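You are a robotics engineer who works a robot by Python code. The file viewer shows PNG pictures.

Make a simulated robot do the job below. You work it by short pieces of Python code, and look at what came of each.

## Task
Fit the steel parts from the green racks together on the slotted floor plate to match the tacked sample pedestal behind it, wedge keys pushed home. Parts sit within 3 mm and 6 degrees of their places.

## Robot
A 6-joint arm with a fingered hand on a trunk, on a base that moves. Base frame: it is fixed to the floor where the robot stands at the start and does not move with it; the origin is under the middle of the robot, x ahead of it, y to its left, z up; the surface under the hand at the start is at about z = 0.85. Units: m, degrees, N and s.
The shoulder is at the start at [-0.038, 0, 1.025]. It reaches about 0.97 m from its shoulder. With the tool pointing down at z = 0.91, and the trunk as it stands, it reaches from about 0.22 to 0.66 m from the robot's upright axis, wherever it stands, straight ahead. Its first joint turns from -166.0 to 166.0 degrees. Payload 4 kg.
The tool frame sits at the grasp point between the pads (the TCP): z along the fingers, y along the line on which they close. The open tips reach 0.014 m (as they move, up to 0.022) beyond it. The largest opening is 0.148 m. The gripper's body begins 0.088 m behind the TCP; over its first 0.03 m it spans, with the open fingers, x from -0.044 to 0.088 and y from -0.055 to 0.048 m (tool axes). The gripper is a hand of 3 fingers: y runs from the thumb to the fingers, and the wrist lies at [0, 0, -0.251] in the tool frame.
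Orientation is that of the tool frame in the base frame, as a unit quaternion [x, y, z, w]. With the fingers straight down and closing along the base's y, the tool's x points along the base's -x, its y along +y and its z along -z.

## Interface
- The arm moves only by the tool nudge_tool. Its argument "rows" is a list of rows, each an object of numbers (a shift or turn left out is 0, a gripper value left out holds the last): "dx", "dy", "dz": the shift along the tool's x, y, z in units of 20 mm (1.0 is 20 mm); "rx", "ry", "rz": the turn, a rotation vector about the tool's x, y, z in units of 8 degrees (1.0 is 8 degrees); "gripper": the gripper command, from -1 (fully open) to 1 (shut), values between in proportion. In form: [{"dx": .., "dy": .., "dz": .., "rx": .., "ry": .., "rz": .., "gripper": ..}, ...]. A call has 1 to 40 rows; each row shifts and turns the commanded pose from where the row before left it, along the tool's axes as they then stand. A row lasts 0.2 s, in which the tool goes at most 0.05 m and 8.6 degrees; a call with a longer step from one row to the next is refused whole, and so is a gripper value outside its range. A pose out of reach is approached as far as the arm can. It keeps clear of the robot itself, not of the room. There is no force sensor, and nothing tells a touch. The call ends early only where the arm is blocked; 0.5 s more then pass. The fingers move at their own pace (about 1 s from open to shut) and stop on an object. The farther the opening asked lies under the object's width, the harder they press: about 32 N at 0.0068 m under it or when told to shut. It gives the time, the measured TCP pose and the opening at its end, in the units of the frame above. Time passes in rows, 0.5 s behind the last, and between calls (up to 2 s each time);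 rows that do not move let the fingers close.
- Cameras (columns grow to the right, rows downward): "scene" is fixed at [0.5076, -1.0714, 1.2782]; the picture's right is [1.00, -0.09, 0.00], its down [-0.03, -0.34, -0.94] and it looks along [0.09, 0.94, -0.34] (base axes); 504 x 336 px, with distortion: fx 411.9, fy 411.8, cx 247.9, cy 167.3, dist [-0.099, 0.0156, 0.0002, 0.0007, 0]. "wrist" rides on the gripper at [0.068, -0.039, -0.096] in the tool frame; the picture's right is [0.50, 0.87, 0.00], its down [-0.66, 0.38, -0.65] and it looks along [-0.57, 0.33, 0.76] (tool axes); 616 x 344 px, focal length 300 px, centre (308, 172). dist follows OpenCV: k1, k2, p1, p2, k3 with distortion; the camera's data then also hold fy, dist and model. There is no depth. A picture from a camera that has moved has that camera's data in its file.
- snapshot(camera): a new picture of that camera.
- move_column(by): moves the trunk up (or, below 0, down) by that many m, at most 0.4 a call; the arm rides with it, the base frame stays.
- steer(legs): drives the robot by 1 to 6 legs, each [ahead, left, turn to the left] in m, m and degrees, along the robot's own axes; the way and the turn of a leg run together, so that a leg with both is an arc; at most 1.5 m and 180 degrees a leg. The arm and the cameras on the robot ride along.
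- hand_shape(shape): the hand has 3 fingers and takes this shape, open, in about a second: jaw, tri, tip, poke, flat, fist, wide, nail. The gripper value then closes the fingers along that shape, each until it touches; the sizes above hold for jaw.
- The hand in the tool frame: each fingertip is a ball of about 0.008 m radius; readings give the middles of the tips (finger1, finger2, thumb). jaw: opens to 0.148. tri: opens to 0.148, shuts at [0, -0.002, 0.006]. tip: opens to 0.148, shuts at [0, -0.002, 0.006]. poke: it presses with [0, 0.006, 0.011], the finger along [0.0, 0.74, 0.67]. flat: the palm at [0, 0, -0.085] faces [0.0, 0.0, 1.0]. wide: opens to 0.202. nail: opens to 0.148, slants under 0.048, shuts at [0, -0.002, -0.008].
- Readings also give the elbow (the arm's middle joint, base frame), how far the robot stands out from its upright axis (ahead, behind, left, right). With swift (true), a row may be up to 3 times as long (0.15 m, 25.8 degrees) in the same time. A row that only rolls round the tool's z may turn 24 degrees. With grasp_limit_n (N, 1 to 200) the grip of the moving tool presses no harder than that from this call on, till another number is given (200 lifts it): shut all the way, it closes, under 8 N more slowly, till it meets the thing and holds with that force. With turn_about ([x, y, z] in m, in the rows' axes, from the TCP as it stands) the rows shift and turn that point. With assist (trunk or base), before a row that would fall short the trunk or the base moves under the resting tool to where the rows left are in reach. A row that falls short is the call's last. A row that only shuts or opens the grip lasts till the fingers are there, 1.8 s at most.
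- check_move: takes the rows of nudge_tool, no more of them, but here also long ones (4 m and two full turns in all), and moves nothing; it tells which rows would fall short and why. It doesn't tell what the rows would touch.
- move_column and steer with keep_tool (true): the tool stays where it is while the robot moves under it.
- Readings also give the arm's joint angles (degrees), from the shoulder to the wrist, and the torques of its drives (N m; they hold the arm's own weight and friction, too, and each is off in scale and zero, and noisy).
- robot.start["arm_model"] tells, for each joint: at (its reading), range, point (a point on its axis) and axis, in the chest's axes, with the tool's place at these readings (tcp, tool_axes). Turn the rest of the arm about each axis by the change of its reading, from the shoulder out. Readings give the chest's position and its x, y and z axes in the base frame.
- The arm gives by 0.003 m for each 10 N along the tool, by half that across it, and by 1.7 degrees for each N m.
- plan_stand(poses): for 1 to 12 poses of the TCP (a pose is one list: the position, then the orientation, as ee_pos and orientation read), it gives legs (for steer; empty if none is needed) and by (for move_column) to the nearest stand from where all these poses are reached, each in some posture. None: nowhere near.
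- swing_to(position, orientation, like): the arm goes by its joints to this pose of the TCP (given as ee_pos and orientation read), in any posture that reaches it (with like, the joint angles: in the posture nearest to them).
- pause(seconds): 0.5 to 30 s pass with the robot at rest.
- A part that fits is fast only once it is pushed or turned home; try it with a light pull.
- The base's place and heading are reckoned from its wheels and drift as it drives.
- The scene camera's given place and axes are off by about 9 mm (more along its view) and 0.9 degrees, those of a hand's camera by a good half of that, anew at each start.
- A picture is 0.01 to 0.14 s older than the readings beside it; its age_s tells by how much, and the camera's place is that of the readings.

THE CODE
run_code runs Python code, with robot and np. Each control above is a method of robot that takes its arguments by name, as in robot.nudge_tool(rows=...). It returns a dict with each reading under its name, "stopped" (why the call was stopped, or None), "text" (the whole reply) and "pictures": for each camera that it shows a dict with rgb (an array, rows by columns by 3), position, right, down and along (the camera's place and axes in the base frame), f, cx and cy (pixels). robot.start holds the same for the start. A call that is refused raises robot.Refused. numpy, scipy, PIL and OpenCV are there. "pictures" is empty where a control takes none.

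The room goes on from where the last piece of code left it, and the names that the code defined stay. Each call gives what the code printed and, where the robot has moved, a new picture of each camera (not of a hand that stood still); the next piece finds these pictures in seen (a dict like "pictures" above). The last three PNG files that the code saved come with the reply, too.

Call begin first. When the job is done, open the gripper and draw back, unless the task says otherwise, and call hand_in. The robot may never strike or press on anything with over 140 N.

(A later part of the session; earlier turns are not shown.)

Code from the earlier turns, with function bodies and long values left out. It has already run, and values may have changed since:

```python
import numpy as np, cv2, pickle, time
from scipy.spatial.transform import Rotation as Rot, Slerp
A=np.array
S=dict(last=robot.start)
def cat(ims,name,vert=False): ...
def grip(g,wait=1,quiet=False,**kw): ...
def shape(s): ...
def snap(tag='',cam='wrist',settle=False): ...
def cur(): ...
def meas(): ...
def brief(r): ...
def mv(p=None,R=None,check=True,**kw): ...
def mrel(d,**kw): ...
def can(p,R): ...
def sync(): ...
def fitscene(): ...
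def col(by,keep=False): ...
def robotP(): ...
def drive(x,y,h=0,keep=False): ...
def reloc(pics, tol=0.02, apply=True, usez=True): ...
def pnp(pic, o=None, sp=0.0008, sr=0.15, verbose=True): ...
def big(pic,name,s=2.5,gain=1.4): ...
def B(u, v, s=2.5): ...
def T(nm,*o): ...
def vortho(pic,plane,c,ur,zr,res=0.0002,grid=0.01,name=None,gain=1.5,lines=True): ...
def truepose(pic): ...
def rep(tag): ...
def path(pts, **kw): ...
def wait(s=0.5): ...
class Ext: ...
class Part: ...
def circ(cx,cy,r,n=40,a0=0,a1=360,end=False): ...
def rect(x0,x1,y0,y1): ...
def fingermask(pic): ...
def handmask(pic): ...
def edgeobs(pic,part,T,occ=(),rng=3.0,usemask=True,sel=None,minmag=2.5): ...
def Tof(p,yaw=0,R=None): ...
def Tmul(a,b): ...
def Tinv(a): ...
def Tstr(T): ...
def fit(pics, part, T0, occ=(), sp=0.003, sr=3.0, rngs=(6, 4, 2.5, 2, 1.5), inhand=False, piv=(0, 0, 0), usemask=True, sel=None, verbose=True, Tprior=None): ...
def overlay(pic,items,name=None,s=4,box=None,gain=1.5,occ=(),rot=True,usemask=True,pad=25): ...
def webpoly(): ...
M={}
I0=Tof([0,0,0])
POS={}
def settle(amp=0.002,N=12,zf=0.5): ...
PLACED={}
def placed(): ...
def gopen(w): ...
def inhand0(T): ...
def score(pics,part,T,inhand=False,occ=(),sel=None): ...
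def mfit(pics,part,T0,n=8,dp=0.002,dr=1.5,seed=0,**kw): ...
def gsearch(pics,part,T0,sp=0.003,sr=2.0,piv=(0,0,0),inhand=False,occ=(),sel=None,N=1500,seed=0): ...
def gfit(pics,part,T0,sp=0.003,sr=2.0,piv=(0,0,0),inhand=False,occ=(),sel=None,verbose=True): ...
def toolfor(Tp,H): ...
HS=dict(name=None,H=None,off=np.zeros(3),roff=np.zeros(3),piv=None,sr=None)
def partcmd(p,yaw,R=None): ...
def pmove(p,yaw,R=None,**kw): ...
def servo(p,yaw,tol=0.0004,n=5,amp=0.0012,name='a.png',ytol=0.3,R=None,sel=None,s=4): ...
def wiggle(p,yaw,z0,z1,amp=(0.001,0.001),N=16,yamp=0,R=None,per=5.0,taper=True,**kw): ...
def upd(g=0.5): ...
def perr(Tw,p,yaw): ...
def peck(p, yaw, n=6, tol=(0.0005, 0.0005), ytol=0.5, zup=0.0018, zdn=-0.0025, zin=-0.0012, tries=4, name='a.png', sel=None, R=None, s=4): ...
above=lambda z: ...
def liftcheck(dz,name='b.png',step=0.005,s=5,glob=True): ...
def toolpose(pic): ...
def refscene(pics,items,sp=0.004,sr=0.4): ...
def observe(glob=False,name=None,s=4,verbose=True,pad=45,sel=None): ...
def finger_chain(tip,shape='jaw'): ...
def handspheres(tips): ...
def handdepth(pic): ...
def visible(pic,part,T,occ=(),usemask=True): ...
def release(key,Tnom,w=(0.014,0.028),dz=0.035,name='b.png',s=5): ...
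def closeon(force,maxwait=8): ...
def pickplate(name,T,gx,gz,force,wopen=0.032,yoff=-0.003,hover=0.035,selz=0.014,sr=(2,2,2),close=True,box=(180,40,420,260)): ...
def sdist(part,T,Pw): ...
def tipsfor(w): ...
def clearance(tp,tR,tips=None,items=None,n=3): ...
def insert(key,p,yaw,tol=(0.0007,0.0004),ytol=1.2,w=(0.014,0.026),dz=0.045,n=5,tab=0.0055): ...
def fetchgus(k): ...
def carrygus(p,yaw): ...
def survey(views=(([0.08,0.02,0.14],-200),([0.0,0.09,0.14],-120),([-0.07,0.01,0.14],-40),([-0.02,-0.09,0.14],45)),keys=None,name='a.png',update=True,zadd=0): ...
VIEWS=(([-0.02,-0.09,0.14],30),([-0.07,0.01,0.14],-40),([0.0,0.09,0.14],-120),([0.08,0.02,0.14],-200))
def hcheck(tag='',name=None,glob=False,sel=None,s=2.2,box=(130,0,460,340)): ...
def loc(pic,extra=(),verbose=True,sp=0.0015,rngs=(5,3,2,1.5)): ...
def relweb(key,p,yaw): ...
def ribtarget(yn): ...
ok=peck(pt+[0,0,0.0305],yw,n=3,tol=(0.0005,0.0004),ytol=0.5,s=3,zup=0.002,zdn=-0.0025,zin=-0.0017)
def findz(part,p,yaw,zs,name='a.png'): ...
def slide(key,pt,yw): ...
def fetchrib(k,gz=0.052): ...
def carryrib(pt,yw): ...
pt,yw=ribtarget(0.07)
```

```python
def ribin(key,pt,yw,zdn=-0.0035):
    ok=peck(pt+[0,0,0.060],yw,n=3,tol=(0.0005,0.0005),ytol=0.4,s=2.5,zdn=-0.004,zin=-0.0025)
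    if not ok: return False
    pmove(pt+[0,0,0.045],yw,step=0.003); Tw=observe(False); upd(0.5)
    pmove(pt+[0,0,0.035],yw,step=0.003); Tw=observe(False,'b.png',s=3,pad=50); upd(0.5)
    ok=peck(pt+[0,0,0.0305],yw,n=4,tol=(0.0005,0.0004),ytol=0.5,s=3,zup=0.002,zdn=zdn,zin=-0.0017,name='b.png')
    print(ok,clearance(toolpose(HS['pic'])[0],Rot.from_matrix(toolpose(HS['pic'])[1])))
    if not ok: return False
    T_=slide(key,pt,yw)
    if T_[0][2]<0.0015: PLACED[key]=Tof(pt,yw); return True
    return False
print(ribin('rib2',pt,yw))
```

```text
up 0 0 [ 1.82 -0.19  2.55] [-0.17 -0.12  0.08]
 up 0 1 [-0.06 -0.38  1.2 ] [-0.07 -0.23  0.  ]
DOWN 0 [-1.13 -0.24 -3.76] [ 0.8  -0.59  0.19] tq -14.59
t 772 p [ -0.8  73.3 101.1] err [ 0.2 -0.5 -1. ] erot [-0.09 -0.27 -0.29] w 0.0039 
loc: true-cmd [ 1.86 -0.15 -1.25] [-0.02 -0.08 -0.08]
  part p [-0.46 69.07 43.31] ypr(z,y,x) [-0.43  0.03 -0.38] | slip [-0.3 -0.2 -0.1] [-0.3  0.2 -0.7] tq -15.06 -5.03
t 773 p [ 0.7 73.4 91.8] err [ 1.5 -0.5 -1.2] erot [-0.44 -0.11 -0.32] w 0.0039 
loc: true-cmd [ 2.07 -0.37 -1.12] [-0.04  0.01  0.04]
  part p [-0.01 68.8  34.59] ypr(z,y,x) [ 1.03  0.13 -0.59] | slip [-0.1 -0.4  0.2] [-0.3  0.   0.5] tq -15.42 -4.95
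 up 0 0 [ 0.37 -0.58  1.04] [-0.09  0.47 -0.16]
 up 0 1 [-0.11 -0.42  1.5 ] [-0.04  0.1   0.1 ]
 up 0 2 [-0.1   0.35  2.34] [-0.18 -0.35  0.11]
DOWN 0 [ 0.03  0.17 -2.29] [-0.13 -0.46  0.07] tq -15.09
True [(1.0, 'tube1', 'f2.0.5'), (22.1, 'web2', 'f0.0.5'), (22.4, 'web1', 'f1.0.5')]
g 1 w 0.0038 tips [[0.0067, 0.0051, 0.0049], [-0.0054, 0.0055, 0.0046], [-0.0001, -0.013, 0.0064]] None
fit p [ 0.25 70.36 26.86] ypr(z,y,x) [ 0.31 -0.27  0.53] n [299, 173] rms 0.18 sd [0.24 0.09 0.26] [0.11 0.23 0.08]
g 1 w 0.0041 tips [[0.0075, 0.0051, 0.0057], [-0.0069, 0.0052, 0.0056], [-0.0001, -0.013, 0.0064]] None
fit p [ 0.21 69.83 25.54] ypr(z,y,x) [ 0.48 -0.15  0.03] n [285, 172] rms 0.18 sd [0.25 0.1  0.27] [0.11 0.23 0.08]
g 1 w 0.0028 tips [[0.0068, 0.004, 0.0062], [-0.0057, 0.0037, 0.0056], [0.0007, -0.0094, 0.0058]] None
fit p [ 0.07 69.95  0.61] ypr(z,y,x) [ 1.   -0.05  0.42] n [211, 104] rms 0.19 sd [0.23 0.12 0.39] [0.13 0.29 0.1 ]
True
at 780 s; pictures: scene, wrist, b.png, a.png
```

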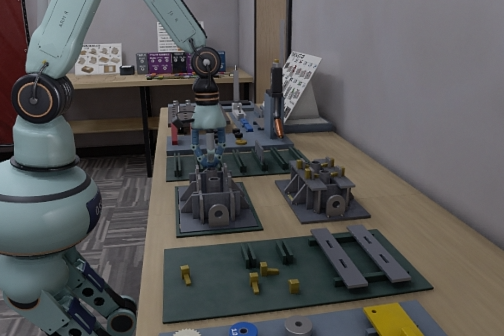

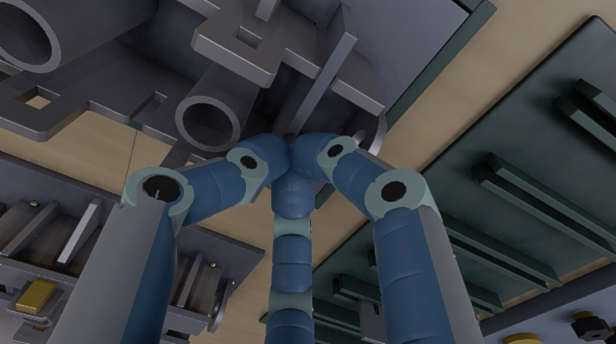

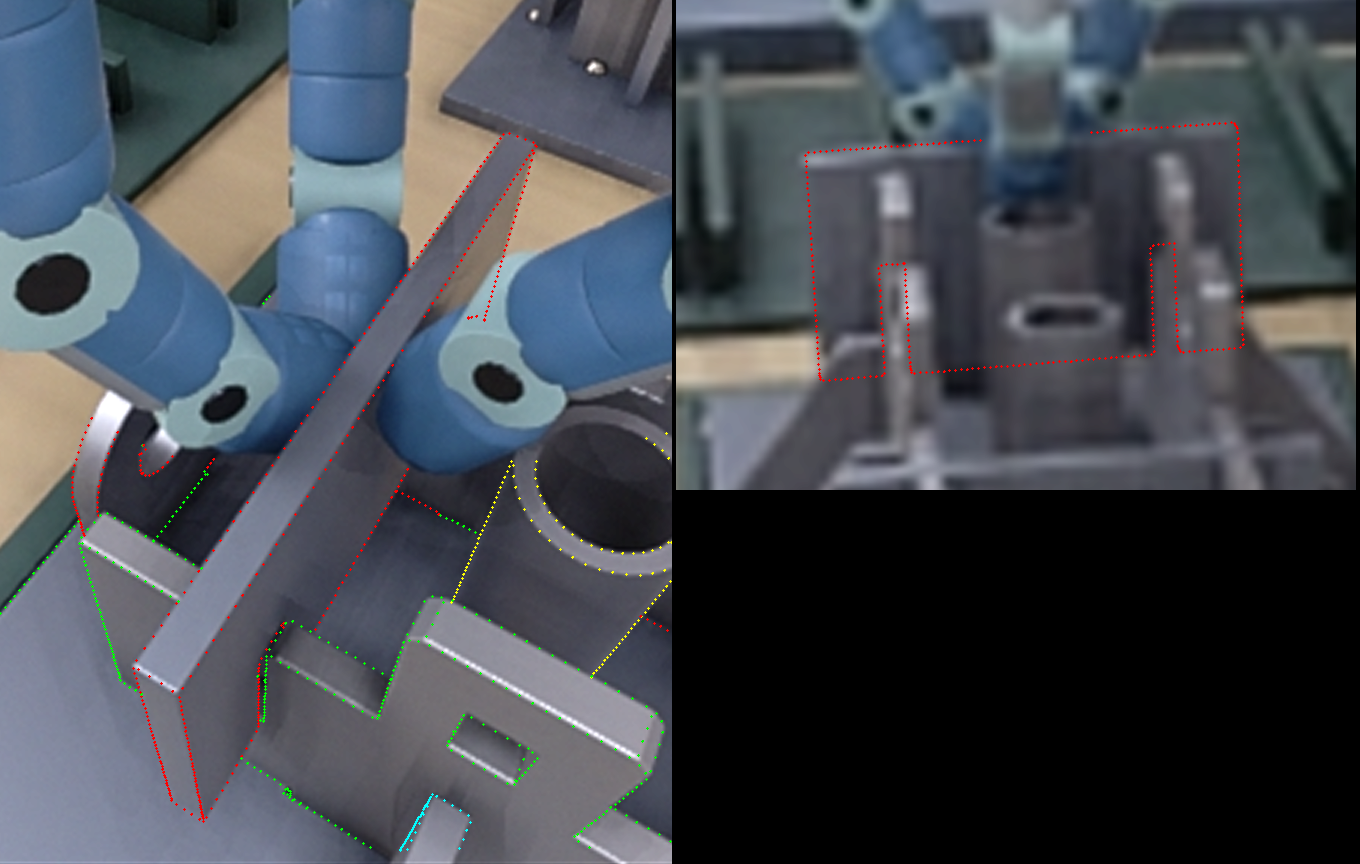

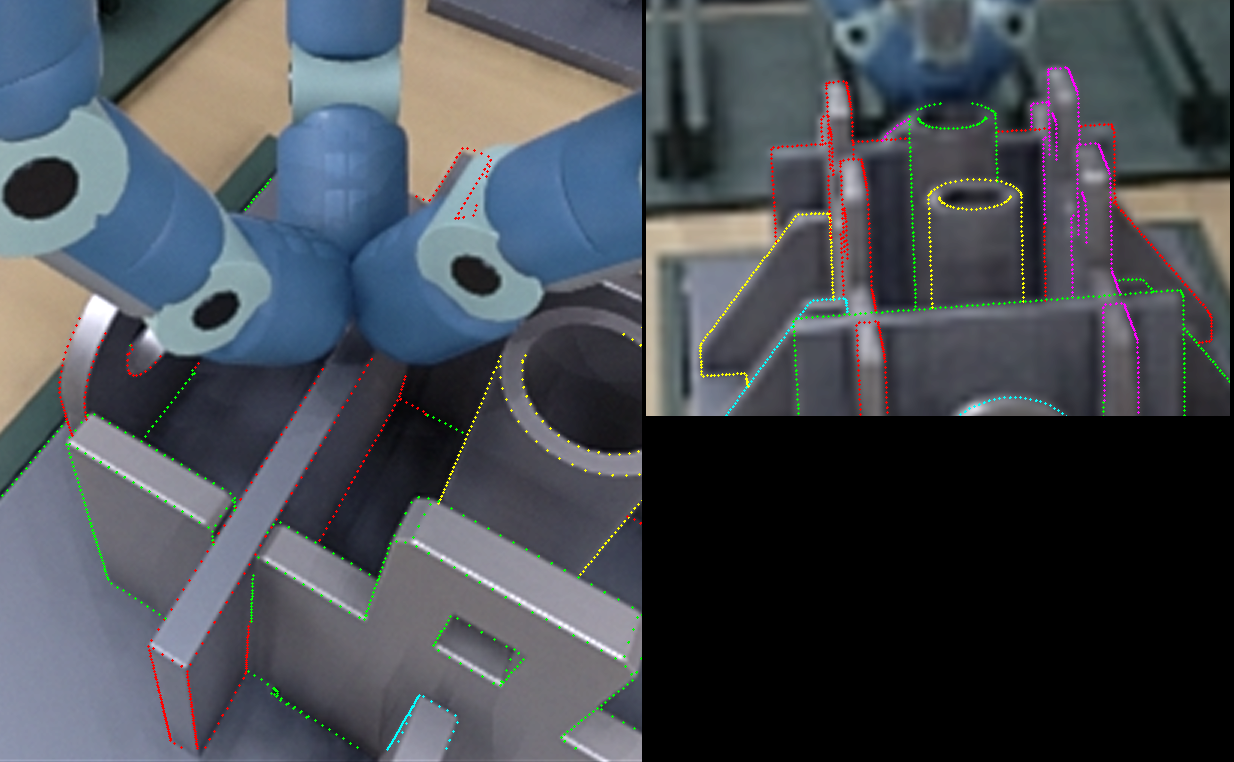

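```python
mrel([0,0,0.04],step=0.012); grip(-1,grasp_limit_n=20)
ps,out=survey(VIEWS[1:],keys=['web1','web2','rib1','rib2','tube1','tube2'],zadd=0.01,name='d.png'); LANDM=set(PLACED)
pt,yw=ribtarget(0.0); print(pt,yw)
if fetchrib('rib3',0.0535): carryrib(pt,yw)
```

```text
t 781 p [ -0.7  74.3 125.6] err [ 0.3 -0.4  0. ] erot [-0.4  -0.21 -0.22] w 0.0 
g -1 w 0.1474 tips [[0.0699, 0.0406, 0.0053], [-0.0718, 0.0415, 0.0053], [0.0, -0.0821, 0.0066]] None
loc: true-cmd [ 1.81 -0.19 -0.05] [-0.06  0.02  0.06]
loc: true-cmd [ 2.17 -0.45  0.08] [-0.07  0.    0.05]
loc: true-cmd [ 1.34 -0.27  0.11] [0.04 0.05 0.02]
web1 fit p [34.86  0.31 -0.08] ypr(z,y,x) [-90.02  -0.01  -0.07] n [684, 606, 697] rms 0.18 sd [0.07 0.11 0.06] [0.1  0.05 0.03]
web2 fit p [-34.65  -0.43   0.06] ypr(z,y,x) [89.93  0.02  0.01] n [686, 643, 699] rms 0.19 sd [0.07 0.12 0.06] [0.1  0.06 0.03]
rib1 fit p [  0.01 -69.91  -0.64] ypr(z,y,x) [-179.6    -0.05   -0.27] n [273, 188, 266] rms 0.16 sd [0.15 0.23 0.2 ] [0.28 0.18 0.1 ]
rib2 fit p [ 0.2  69.72 -0.8 ] ypr(z,y,x) [ 0.99 -0.09 -0.24] n [283, 251, 273] rms 0.15 sd [0.12 0.13 0.12] [0.14 0.16 0.06]
tube1 fit p [-0.18 34.4  -4.51] ypr(z,y,x) [0.   0.25 0.07] n [131, 201, 137] rms 0.17 sd [0.16 0.45 0.1 ] [0.32 0.14 0.01]
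tube2 fit p [ -0.04 -34.08  -4.53] ypr(z,y,x) [0.   0.13 0.3 ] n [167, 185, 166] rms 0.19 sd [0.23 0.18 0.11] [0.15 0.18 0.01]
[ 0.0001 -0.      0.    ] 0.6025016160664476
t 791 p [ 80.7  18.9 140.4] err [ 0.7 -1.1  0.4] erot [-0.07 -0.34  0.14] w 0.1474 
t 798 p [179.  297.4 139.8] err [ 0.7 -2.6 -0.2] erot [-0.01 -0.16  0.11] w 0.0333 
t 799 p [179.2 298.1  92.5] err [ 0.9 -1.4  0.4] erot [0.   0.   0.15] w 0.0333 
fit p [173.92 300.23  -2.59] ypr(z,y,x) [-90.17   0.17   0.14] n [231] rms 0.09 sd [0.15 0.11 0.41] [0.29 0.32 0.11]
t 803 p [181.2 299.   56.5] err [ 2.9 -1.  -0.5] erot [ 0.08 -0.08  0.11] w 0.0333 
grip point in tool [ 0.6 -4.7  5.2]
closed w 0.0138 [[0.0057, 0.0042, 0.003], [-0.0062, 0.0033, 0.0023], [-0.0002, -0.012, 0.0045]]
fit p [ 0.07 -3.79 59.  ] ypr(z,y,x) [-179.8     0.45 -179.73] n [206] rms 0.13 sd [0.15 0.15 0.42] [0.32 0.34 0.13]
t 809 p [179.  299.4  67. ] err [ 0.8 -0.6 -2. ] erot [ 0.08 -0.08  0.11] w 0.0138 
lifted H p [ 0.34 -3.57 59.23] ypr(z,y,x) [-179.86    0.23 -179.12] w 0.0138 [[0.0057, 0.0042, 0.003], [-0.0062, 0.0033, 0.0023], [-0.0002, -0.012, 0.0045]] -24.35
t 811 p [181.  299.   85.4] err [ 2.7 -1.  -1.6] erot [ 0.08 -0.08  0.11] w 0.0138 
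out H p [ 1.06 -4.21 59.35] ypr(z,y,x) [ 179.44   -0.39 -179.23] w 0.0138 [[0.0065, 0.0026, 0.0035], [-0.0062, 0.0033, 0.0023], [0.0004, -0.0127, 0.0047]] -23.2
t 813 p [180.6 300.4 168.8] err [ 2.3  0.3 -1.2] erot [ 0.15 -0.17  0.11] w 0.0136 
t 818 p [ -0.1   4.5 169.7] err [-0.9 -0.4  0.4] erot [-0.06 -0.14 -0.05] w 0.0136 
t 818 p [  1.9   5.6 154.7] err [1.1 0.7 0.4] erot [-0.17 -0.02 -0.05] w 0.0136 
loc: true-cmd [1.73 0.26 0.74] [-0.04 -0.14  0.06]
  part p [ 1.35 -0.51 95.98] ypr(z,y,x) [-0.17  0.6  -0.3 ] | slip [-0.7 -0.6  0.2] [-0.1  0.8 -0.8] tq -14.7 -6.26
t 820 p [  2.    5.7 123.6] err [ 2.6  0.5 -1. ] erot [-0.01 -0.07  0.1 ] w 0.0138 
loc: true-cmd [ 2.62  0.31 -1.01] [ 0.07 -0.09  0.13]
  part p [ 2.23  0.32 64.75] ypr(z,y,x) [ 0.72 -0.73  0.17] | slip [0.7 0.1 0.3] [ 0.  -0.7 -0.1] tq -14.89 -5.46
0.034 [(3.2, 'web2', 'f0.0.9'), (5.4, 'web1', 'f1.0.9'), (6.1, 'tube2', 'f2.0.2')]
0.03 [(0.2, 'web2', 'f0.0.9'), (2.7, 'tube2', 'f2.0.3'), (2.8, 'web1', 'f1.0.9')]
0.026 [(-2.0, 'web2', 'f0.0.9'), (-0.7, 'tube2', 'f2.0.4'), (1.0, 'web1', 'f1.1.1')]
at 820 s; pictures: scene, wrist, a.png, b.png, c.png
```

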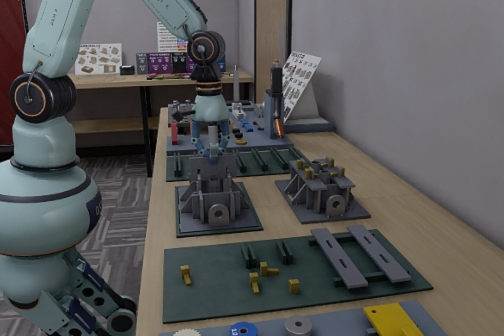

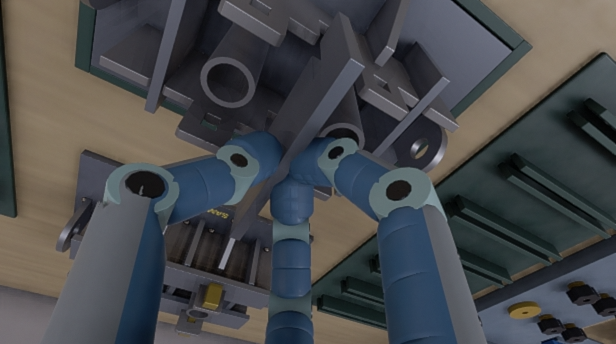

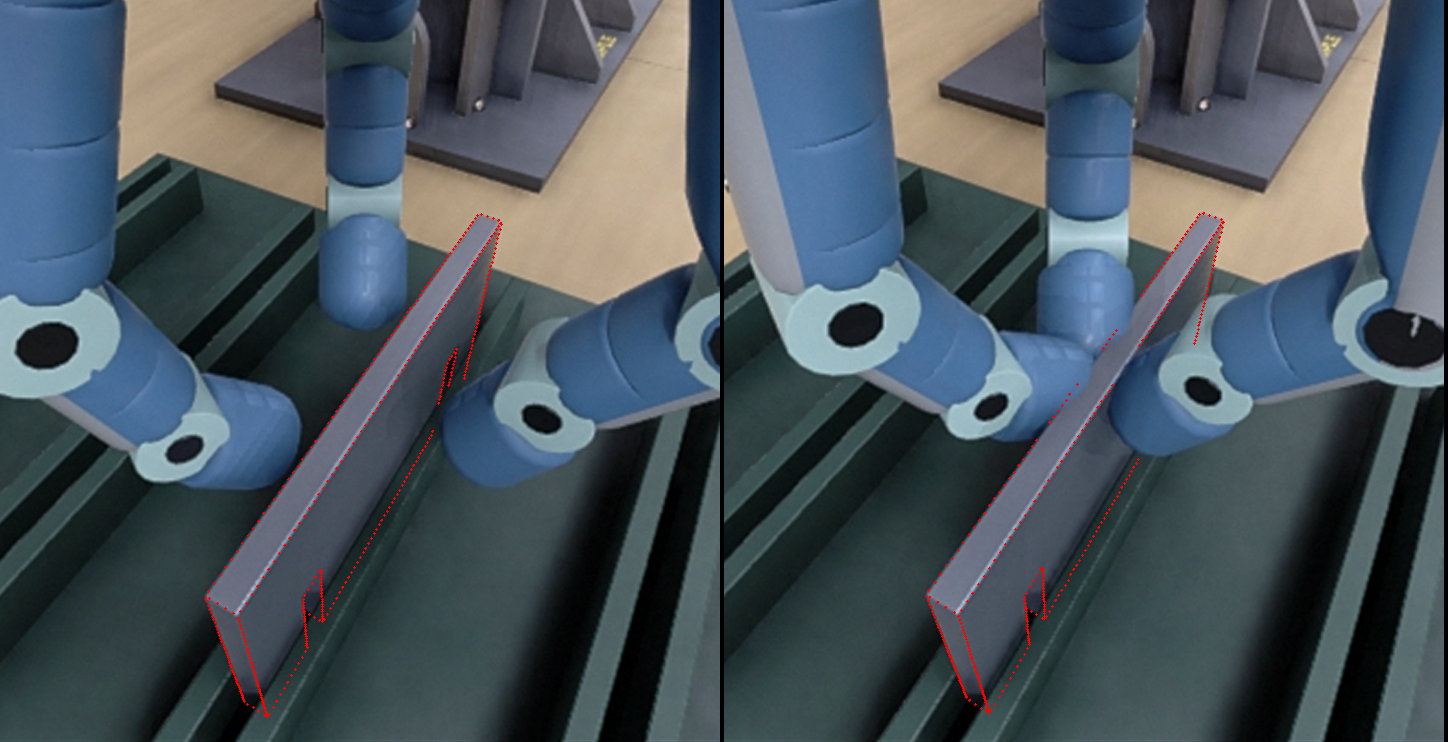

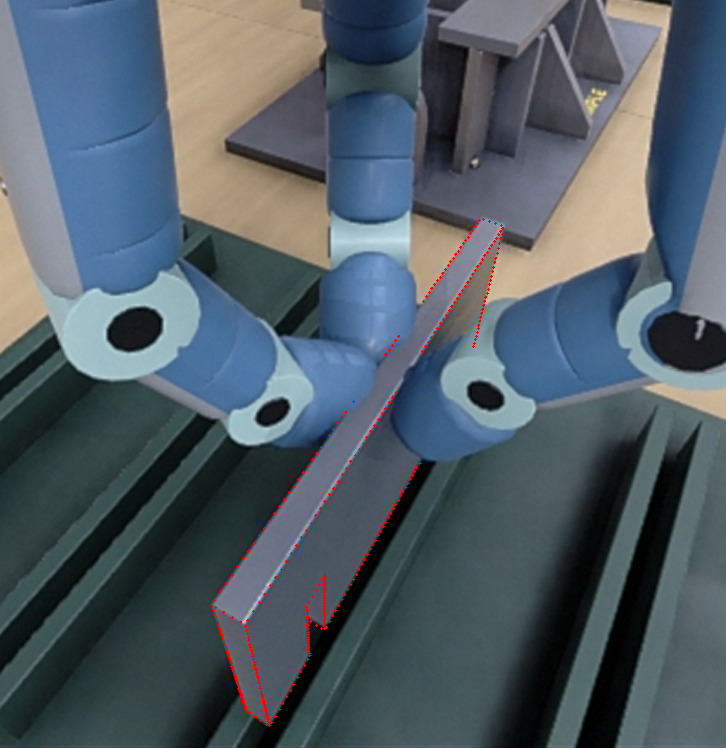

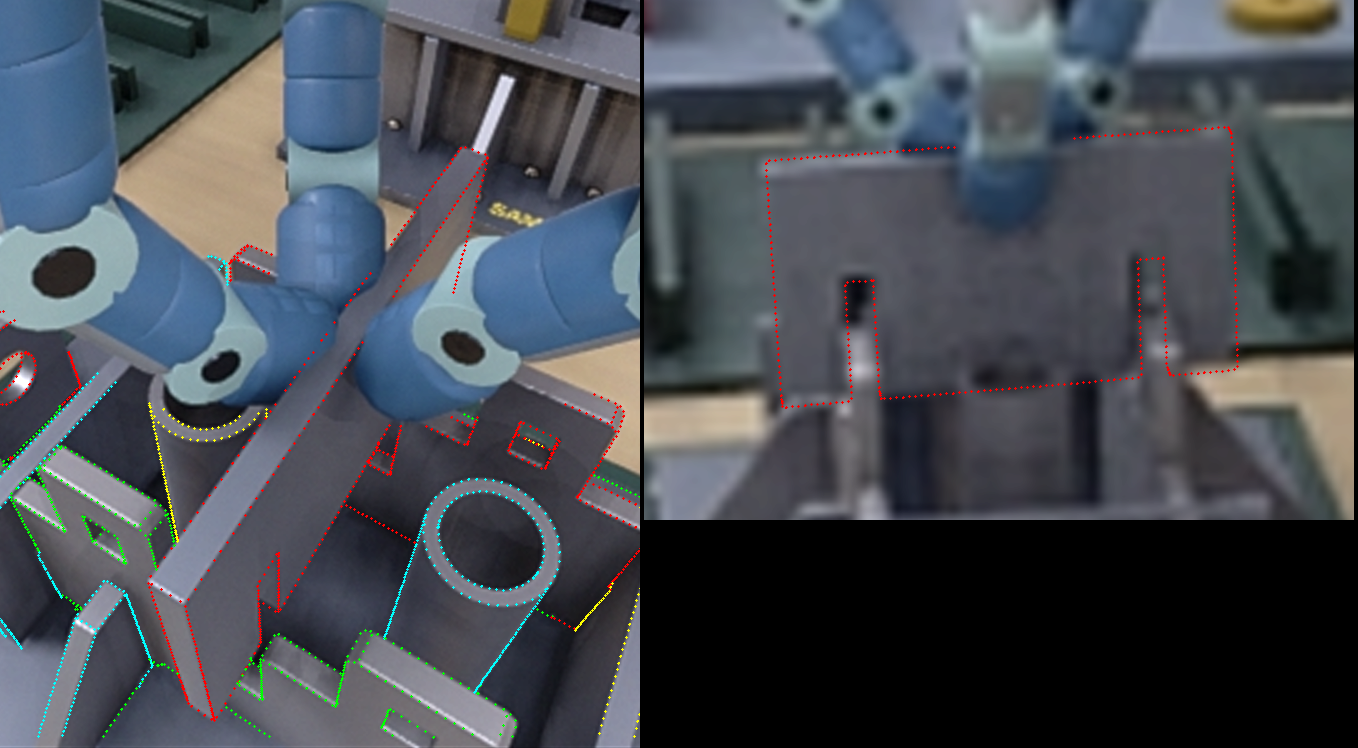

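```python
import inspect
print(pt,yw,HS.keys(), cur())
```

```text
[ 0.0001 -0.      0.    ] 0.6025016160664476 dict_keys(['name', 'H', 'off', 'roff', 'piv', 'sr', 'pic', 'Tw', 'yaw', 'scene', 'sel']) (array([-0.0006,  0.0052,  0.1246]), Rotation.from_matrix(array([[-0.9997, -0.0141,  0.0184],
                            [-0.0143,  0.9999, -0.0086],
                            [-0.0182, -0.0088, -0.9998]])))
at 820 s; pictures: none, as the robot has not moved
```

```python
print(ribin('rib3',pt,yw,zdn=-0.003))
```

```text
up 0 0 [ 0.8  -0.14  2.23] [-0.14 -0.25 -0.37]
 up 0 1 [ 0.49 -0.01  2.35] [-0.13 -0.31 -0.07]
DOWN 0 [ 0.33 -0.14 -3.41] [-0.12 -0.21  0.16] tq -14.74
t 823 p [ -1.2   5.  104.5] err [ 0.7 -0.1  0.5] erot [-0.34 -0.36  0.05] w 0.0139 
loc: true-cmd [1.99 0.25 0.35] [-0.02 -0.08  0.05]
  part p [-0.37 -0.2  45.7 ] ypr(z,y,x) [ 0.71 -0.03 -0.11] | slip [-0.1 -0.  -0. ] [0. 0. 0.] tq -15.55 -5.37
t 824 p [-0.3  4.2 93.6] err [ 1.2 -0.9 -0.1] erot [-0.38 -0.35  0.11] w 0.0139 
loc: true-cmd [ 2.98 -1.09  0.56] [-0.01 -0.04  0.03]
  part p [ 0.81 -1.39 35.24] ypr(z,y,x) [ 0.2   0.19 -0.11] | slip [-0.1  0.1 -0.3] [ 0.   0.2 -0.5] tq -16.1 -5.43
 up 0 0 [ 0.05 -0.21  3.29] [-0.14 -0.18 -0.34]
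DOWN 0 [ 0.24 -0.22 -3.95] [ 0.15 -1.2  -0.1 ] tq -15.02
True [(-1.1, 'web2', 'f0.0.9'), (-0.6, 'tube2', 'f2.0.4'), (0.3, 'web1', 'f1.0.9')]
g 1 w 0.0132 tips [[0.0076, 0.0047, 0.0041], [-0.0093, 0.0052, 0.0035], [0.0001, -0.0137, 0.0046]] None
fit p [ 0.22  0.72 23.91] ypr(z,y,x) [ 0.85 -1.4   0.83] n [291, 156] rms 0.21 sd [0.2 0.1 0.3] [0.1  0.2  0.08]
g 1 w 0.0 tips [[0.0067, 0.0036, 0.0072], [-0.0071, 0.004, 0.0067], [0.0002, -0.0081, 0.0076]] None
fit p [-0.13 -0.83 33.13] ypr(z,y,x) [1.04 0.01 0.03] n [144, 156] rms 0.21 sd [0.24 0.35 0.31] [0.41 0.39 0.26]
g 1 w 0.0 tips [[0.0057, 0.0041, 0.0063], [-0.0071, 0.004, 0.0067], [-0.0005, -0.0074, 0.0075]] None
fit p [-0.2  -0.58 32.94] ypr(z,y,x) [ 1.4  -0.   -0.02] n [129, 157] rms 0.22 sd [0.26 0.34 0.35] [0.42 0.44 0.24]
g 1 w 0.0 tips [[0.0057, 0.0041, 0.0063], [-0.0071, 0.004, 0.0067], [-0.0005, -0.0074, 0.0075]] None
fit p [-0.19 -0.63 33.  ] ypr(z,y,x) [ 1.34  0.01 -0.01] n [145, 157] rms 0.22 sd [0.25 0.36 0.33] [0.45 0.43 0.25]
g 1 w 0.0 tips [[0.0057, 0.0041, 0.0063], [-0.0071, 0.004, 0.0067], [-0.0002, -0.0086, 0.0069]] None
fit p [-0.13 -0.66 33.08] ypr(z,y,x) [ 1.24 -0.08  0.07] n [133, 155] rms 0.21 sd [0.25 0.37 0.33] [0.45 0.42 0.26]
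False
at 831 s; pictures: scene, wrist, b.png, a.png
```

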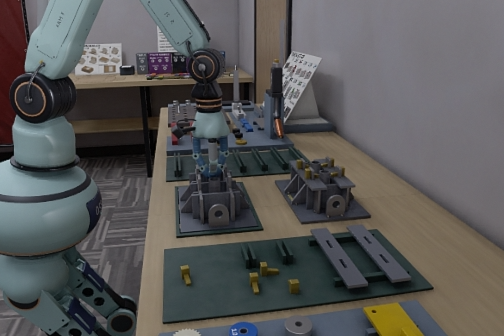

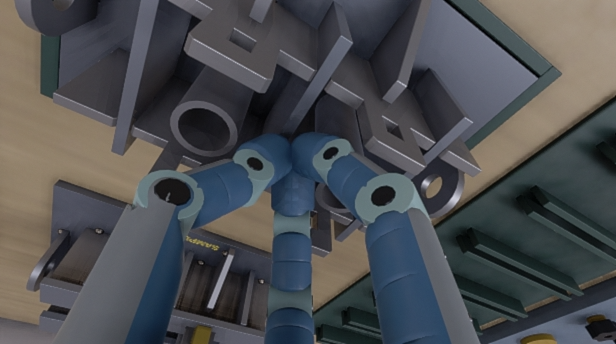

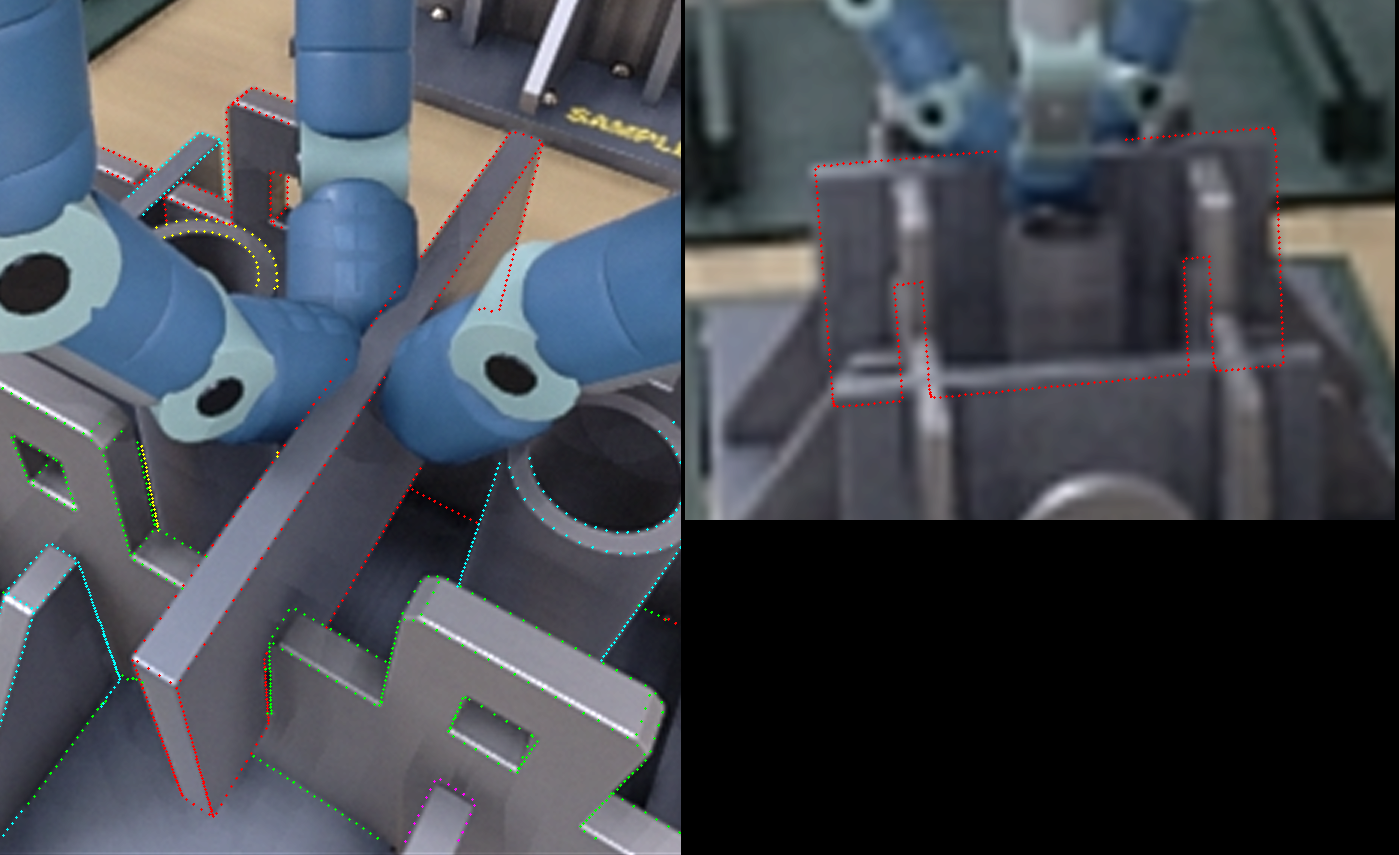

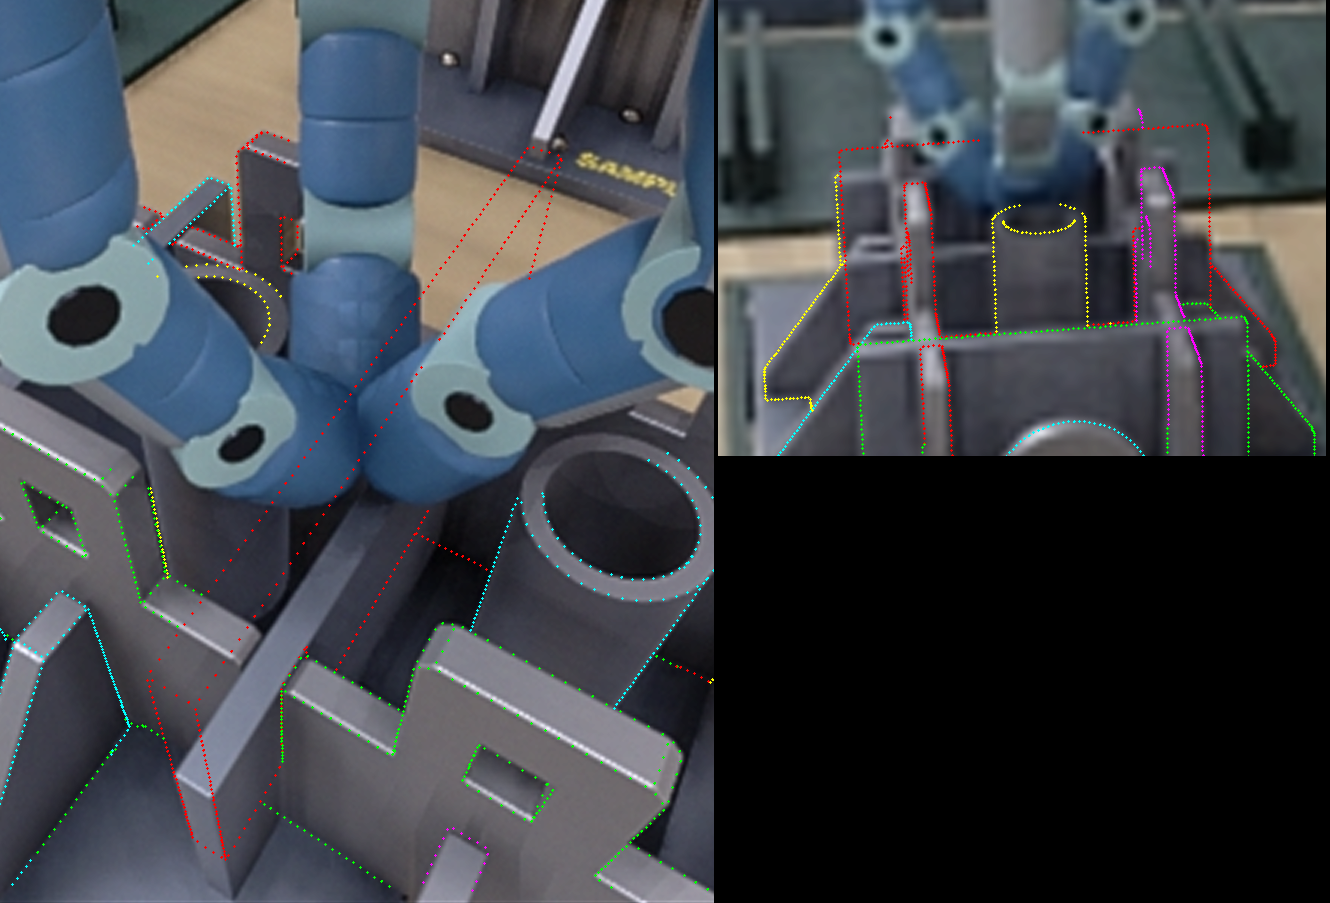

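```python
mrel([0,0,0.04])
pic=snap('r3'); loc(pic)
T_=fit([pic],M['rib'],Tof(pt,yw),sp=0.001,sr=1.0,occ=placed()+[(M['plate'],I0)])
print(Tstr(T_))
overlay(pic,[(M['rib'],T_),(M['plate'],I0)]+placed(),'a.png',s=3,pad=60)
print(VIEWS)
```

```text
t 832 p [ -2.    3.1 123.1] err [ 0.1 -2.6 -1.9] erot [-0.44 -0.28 -0.34] w 0.0 
loc: true-cmd [ 0.88 -3.02 -1.8 ] [-0.03 -0.13 -0.02]
fit p [ 0.46 -0.19 -0.07] ypr(z,y,x) [0.79 0.04 0.08] n [221] rms 0.11 sd [0.4  0.16 0.86] [0.17 0.39 0.14]
p [ 0.46 -0.19 -0.07] ypr(z,y,x) [0.79 0.04 0.08]
(([-0.02, -0.09, 0.14], 30), ([-0.07, 0.01, 0.14], -40), ([0.0, 0.09, 0.14], -120), ([0.08, 0.02, 0.14], -200))
at 832 s; pictures: scene, wrist, a.png
```

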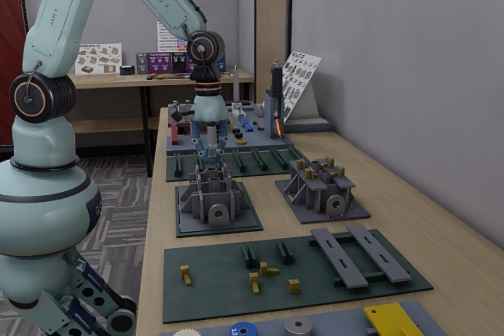

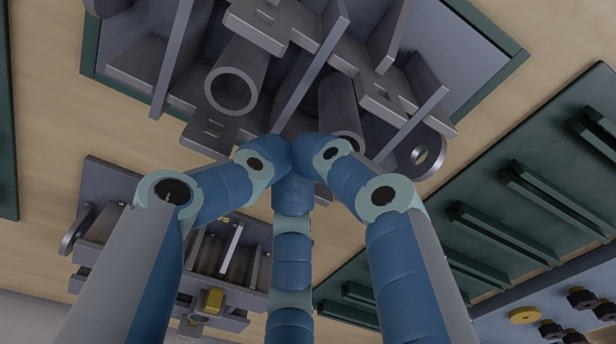

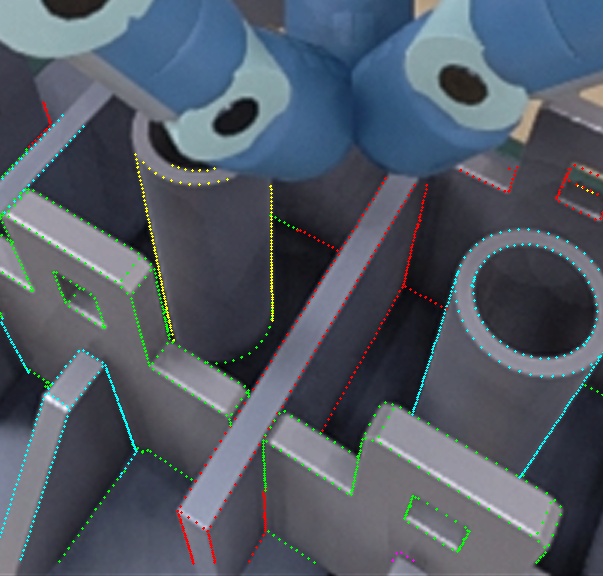

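```python
PLACED['rib3']=T_
mrel([0,0,0.03]); shape('wide')
ps,out=survey(VIEWS[1:],None,'a.png',update=False,zadd=0.01)
for k in PLACED: print(k,Tstr(PLACED[k]))
```

```text
t 832 p [ -1.    3.7 154.2] err [ 1.1 -2.  -0.8] erot [-0.56 -0.27 -0.34] w 0.0 
wide 0.1627 [[0.0917, 0.0529, -0.0085], [-0.0913, 0.0527, -0.0074], [0.0, -0.0996, -0.0061]]
loc: true-cmd [1.9  0.15 0.99] [-0.12  0.    0.  ]
loc: true-cmd [1.46 0.   0.15] [-0.1   0.02  0.02]
loc: true-cmd [0.35 1.54 0.51] [0.06 0.05 0.06]
tube1 fit p [-0.24 34.43 -4.53] ypr(z,y,x) [0.   0.31 0.1 ] n [133, 201, 137] rms 0.18 sd [0.2  0.44 0.11] [0.32 0.16 0.01]
tube2 fit p [ -0.06 -34.06  -4.59] ypr(z,y,x) [0.   0.15 0.32] n [168, 167, 165] rms 0.19 sd [0.28 0.17 0.11] [0.15 0.22 0.01]
lug1 fit p [  -0.34 -116.     -0.3 ] ypr(z,y,x) [-0.02  0.87 -0.29] n [170, 127, 168] rms 0.20 sd [0.33 0.22 0.17] [0.39 0.69 0.35]
lug2 fit p [  1.23 116.28  -0.48] ypr(z,y,x) [179.31   1.08  -0.23] n [191, 179, 188] rms 0.22 sd [0.21 0.15 0.16] [0.22 0.49 0.22]
gus1 fit p [56.98 34.63 -0.04] ypr(z,y,x) [ 0.24  0.26 -0.5 ] n [0, 118, 167] rms 0.14 sd [0.27 0.16 0.3 ] [0.28 0.44 0.29]
gus2 fit p [ 54.78 -35.51  -1.82] ypr(z,y,x) [-0.75  0.53  0.38] n [0, 81, 147] rms 0.19 sd [0.35 0.52 0.3 ] [0.78 0.59 0.93]
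gus3 fit p [-56.73  34.6   -0.01] ypr(z,y,x) [179.93  -0.3    0.31] n [168, 115, 0] rms 0.12 sd [0.23 0.15 0.26] [0.27 0.4  0.27]
gus4 fit p [-55.37 -35.24  -1.9 ] ypr(z,y,x) [-179.76   -0.41   -0.47] n [161, 95, 0] rms 0.19 sd [0.32 0.32 0.31] [0.53 0.55 0.54]
web1 fit p [34.87  0.32 -0.06] ypr(z,y,x) [-90.01  -0.01  -0.07] n [629, 575, 640] rms 0.19 sd [0.07 0.12 0.06] [0.1  0.05 0.03]
web2 fit p [-34.58  -0.41   0.05] ypr(z,y,x) [89.97  0.01 -0.08] n [640, 612, 650] rms 0.20 sd [0.07 0.12 0.06] [0.1  0.06 0.03]
rib1 fit p [  0.02 -69.81  -0.94] ypr(z,y,x) [-179.65   -0.01   -0.51] n [252, 185, 261] rms 0.14 sd [0.15 0.22 0.19] [0.28 0.19 0.11]
rib2 fit p [ 0.24 69.83 -0.8 ] ypr(z,y,x) [ 0.98 -0.1  -0.14] n [285, 254, 277] rms 0.13 sd [0.12 0.13 0.11] [0.14 0.16 0.06]
rib3 fit p [ 0.32 -0.64 -0.73] ypr(z,y,x) [ 0.59  0.07 -0.35] n [284, 222, 283] rms 0.14 sd [0.14 0.12 0.15] [0.15 0.2  0.07]
tube1 p [-0.18 34.4  -4.51] ypr(z,y,x) [0.   0.25 0.07]
tube2 p [ -0.04 -34.08  -4.53] ypr(z,y,x) [0.   0.13 0.3 ]
lug1 p [  -0.04 -115.95   -0.32] ypr(z,y,x) [-0.28  0.19 -0.22]
lug2 p [  1.21 116.29  -0.24] ypr(z,y,x) [179.33   1.03  -0.36]
gus1 p [55.68 34.6  -0.18] ypr(z,y,x) [-0.11  0.27 -0.13]
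gus2 p [ 55.56 -35.05  -0.42] ypr(z,y,x) [-0.03  0.92 -0.24]
gus3 p [-56.45  34.49   0.28] ypr(z,y,x) [179.59  -0.47   0.49]
gus4 p [-55.64 -34.86   0.13] ypr(z,y,x) [179.96  -0.26   0.27]
web1 p [34.86  0.31 -0.08] ypr(z,y,x) [-90.02  -0.01  -0.07]
web2 p [-34.65  -0.43   0.06] ypr(z,y,x) [89.93  0.02  0.01]
rib1 p [  0.01 -69.91  -0.64] ypr(z,y,x) [-179.6    -0.05   -0.27]
rib2 p [ 0.2  69.72 -0.8 ] ypr(z,y,x) [ 0.99 -0.09 -0.24]
rib3 p [ 0.46 -0.19 -0.07] ypr(z,y,x) [0.79 0.04 0.08]
at 842 s; pictures: scene, wrist, a.png
```

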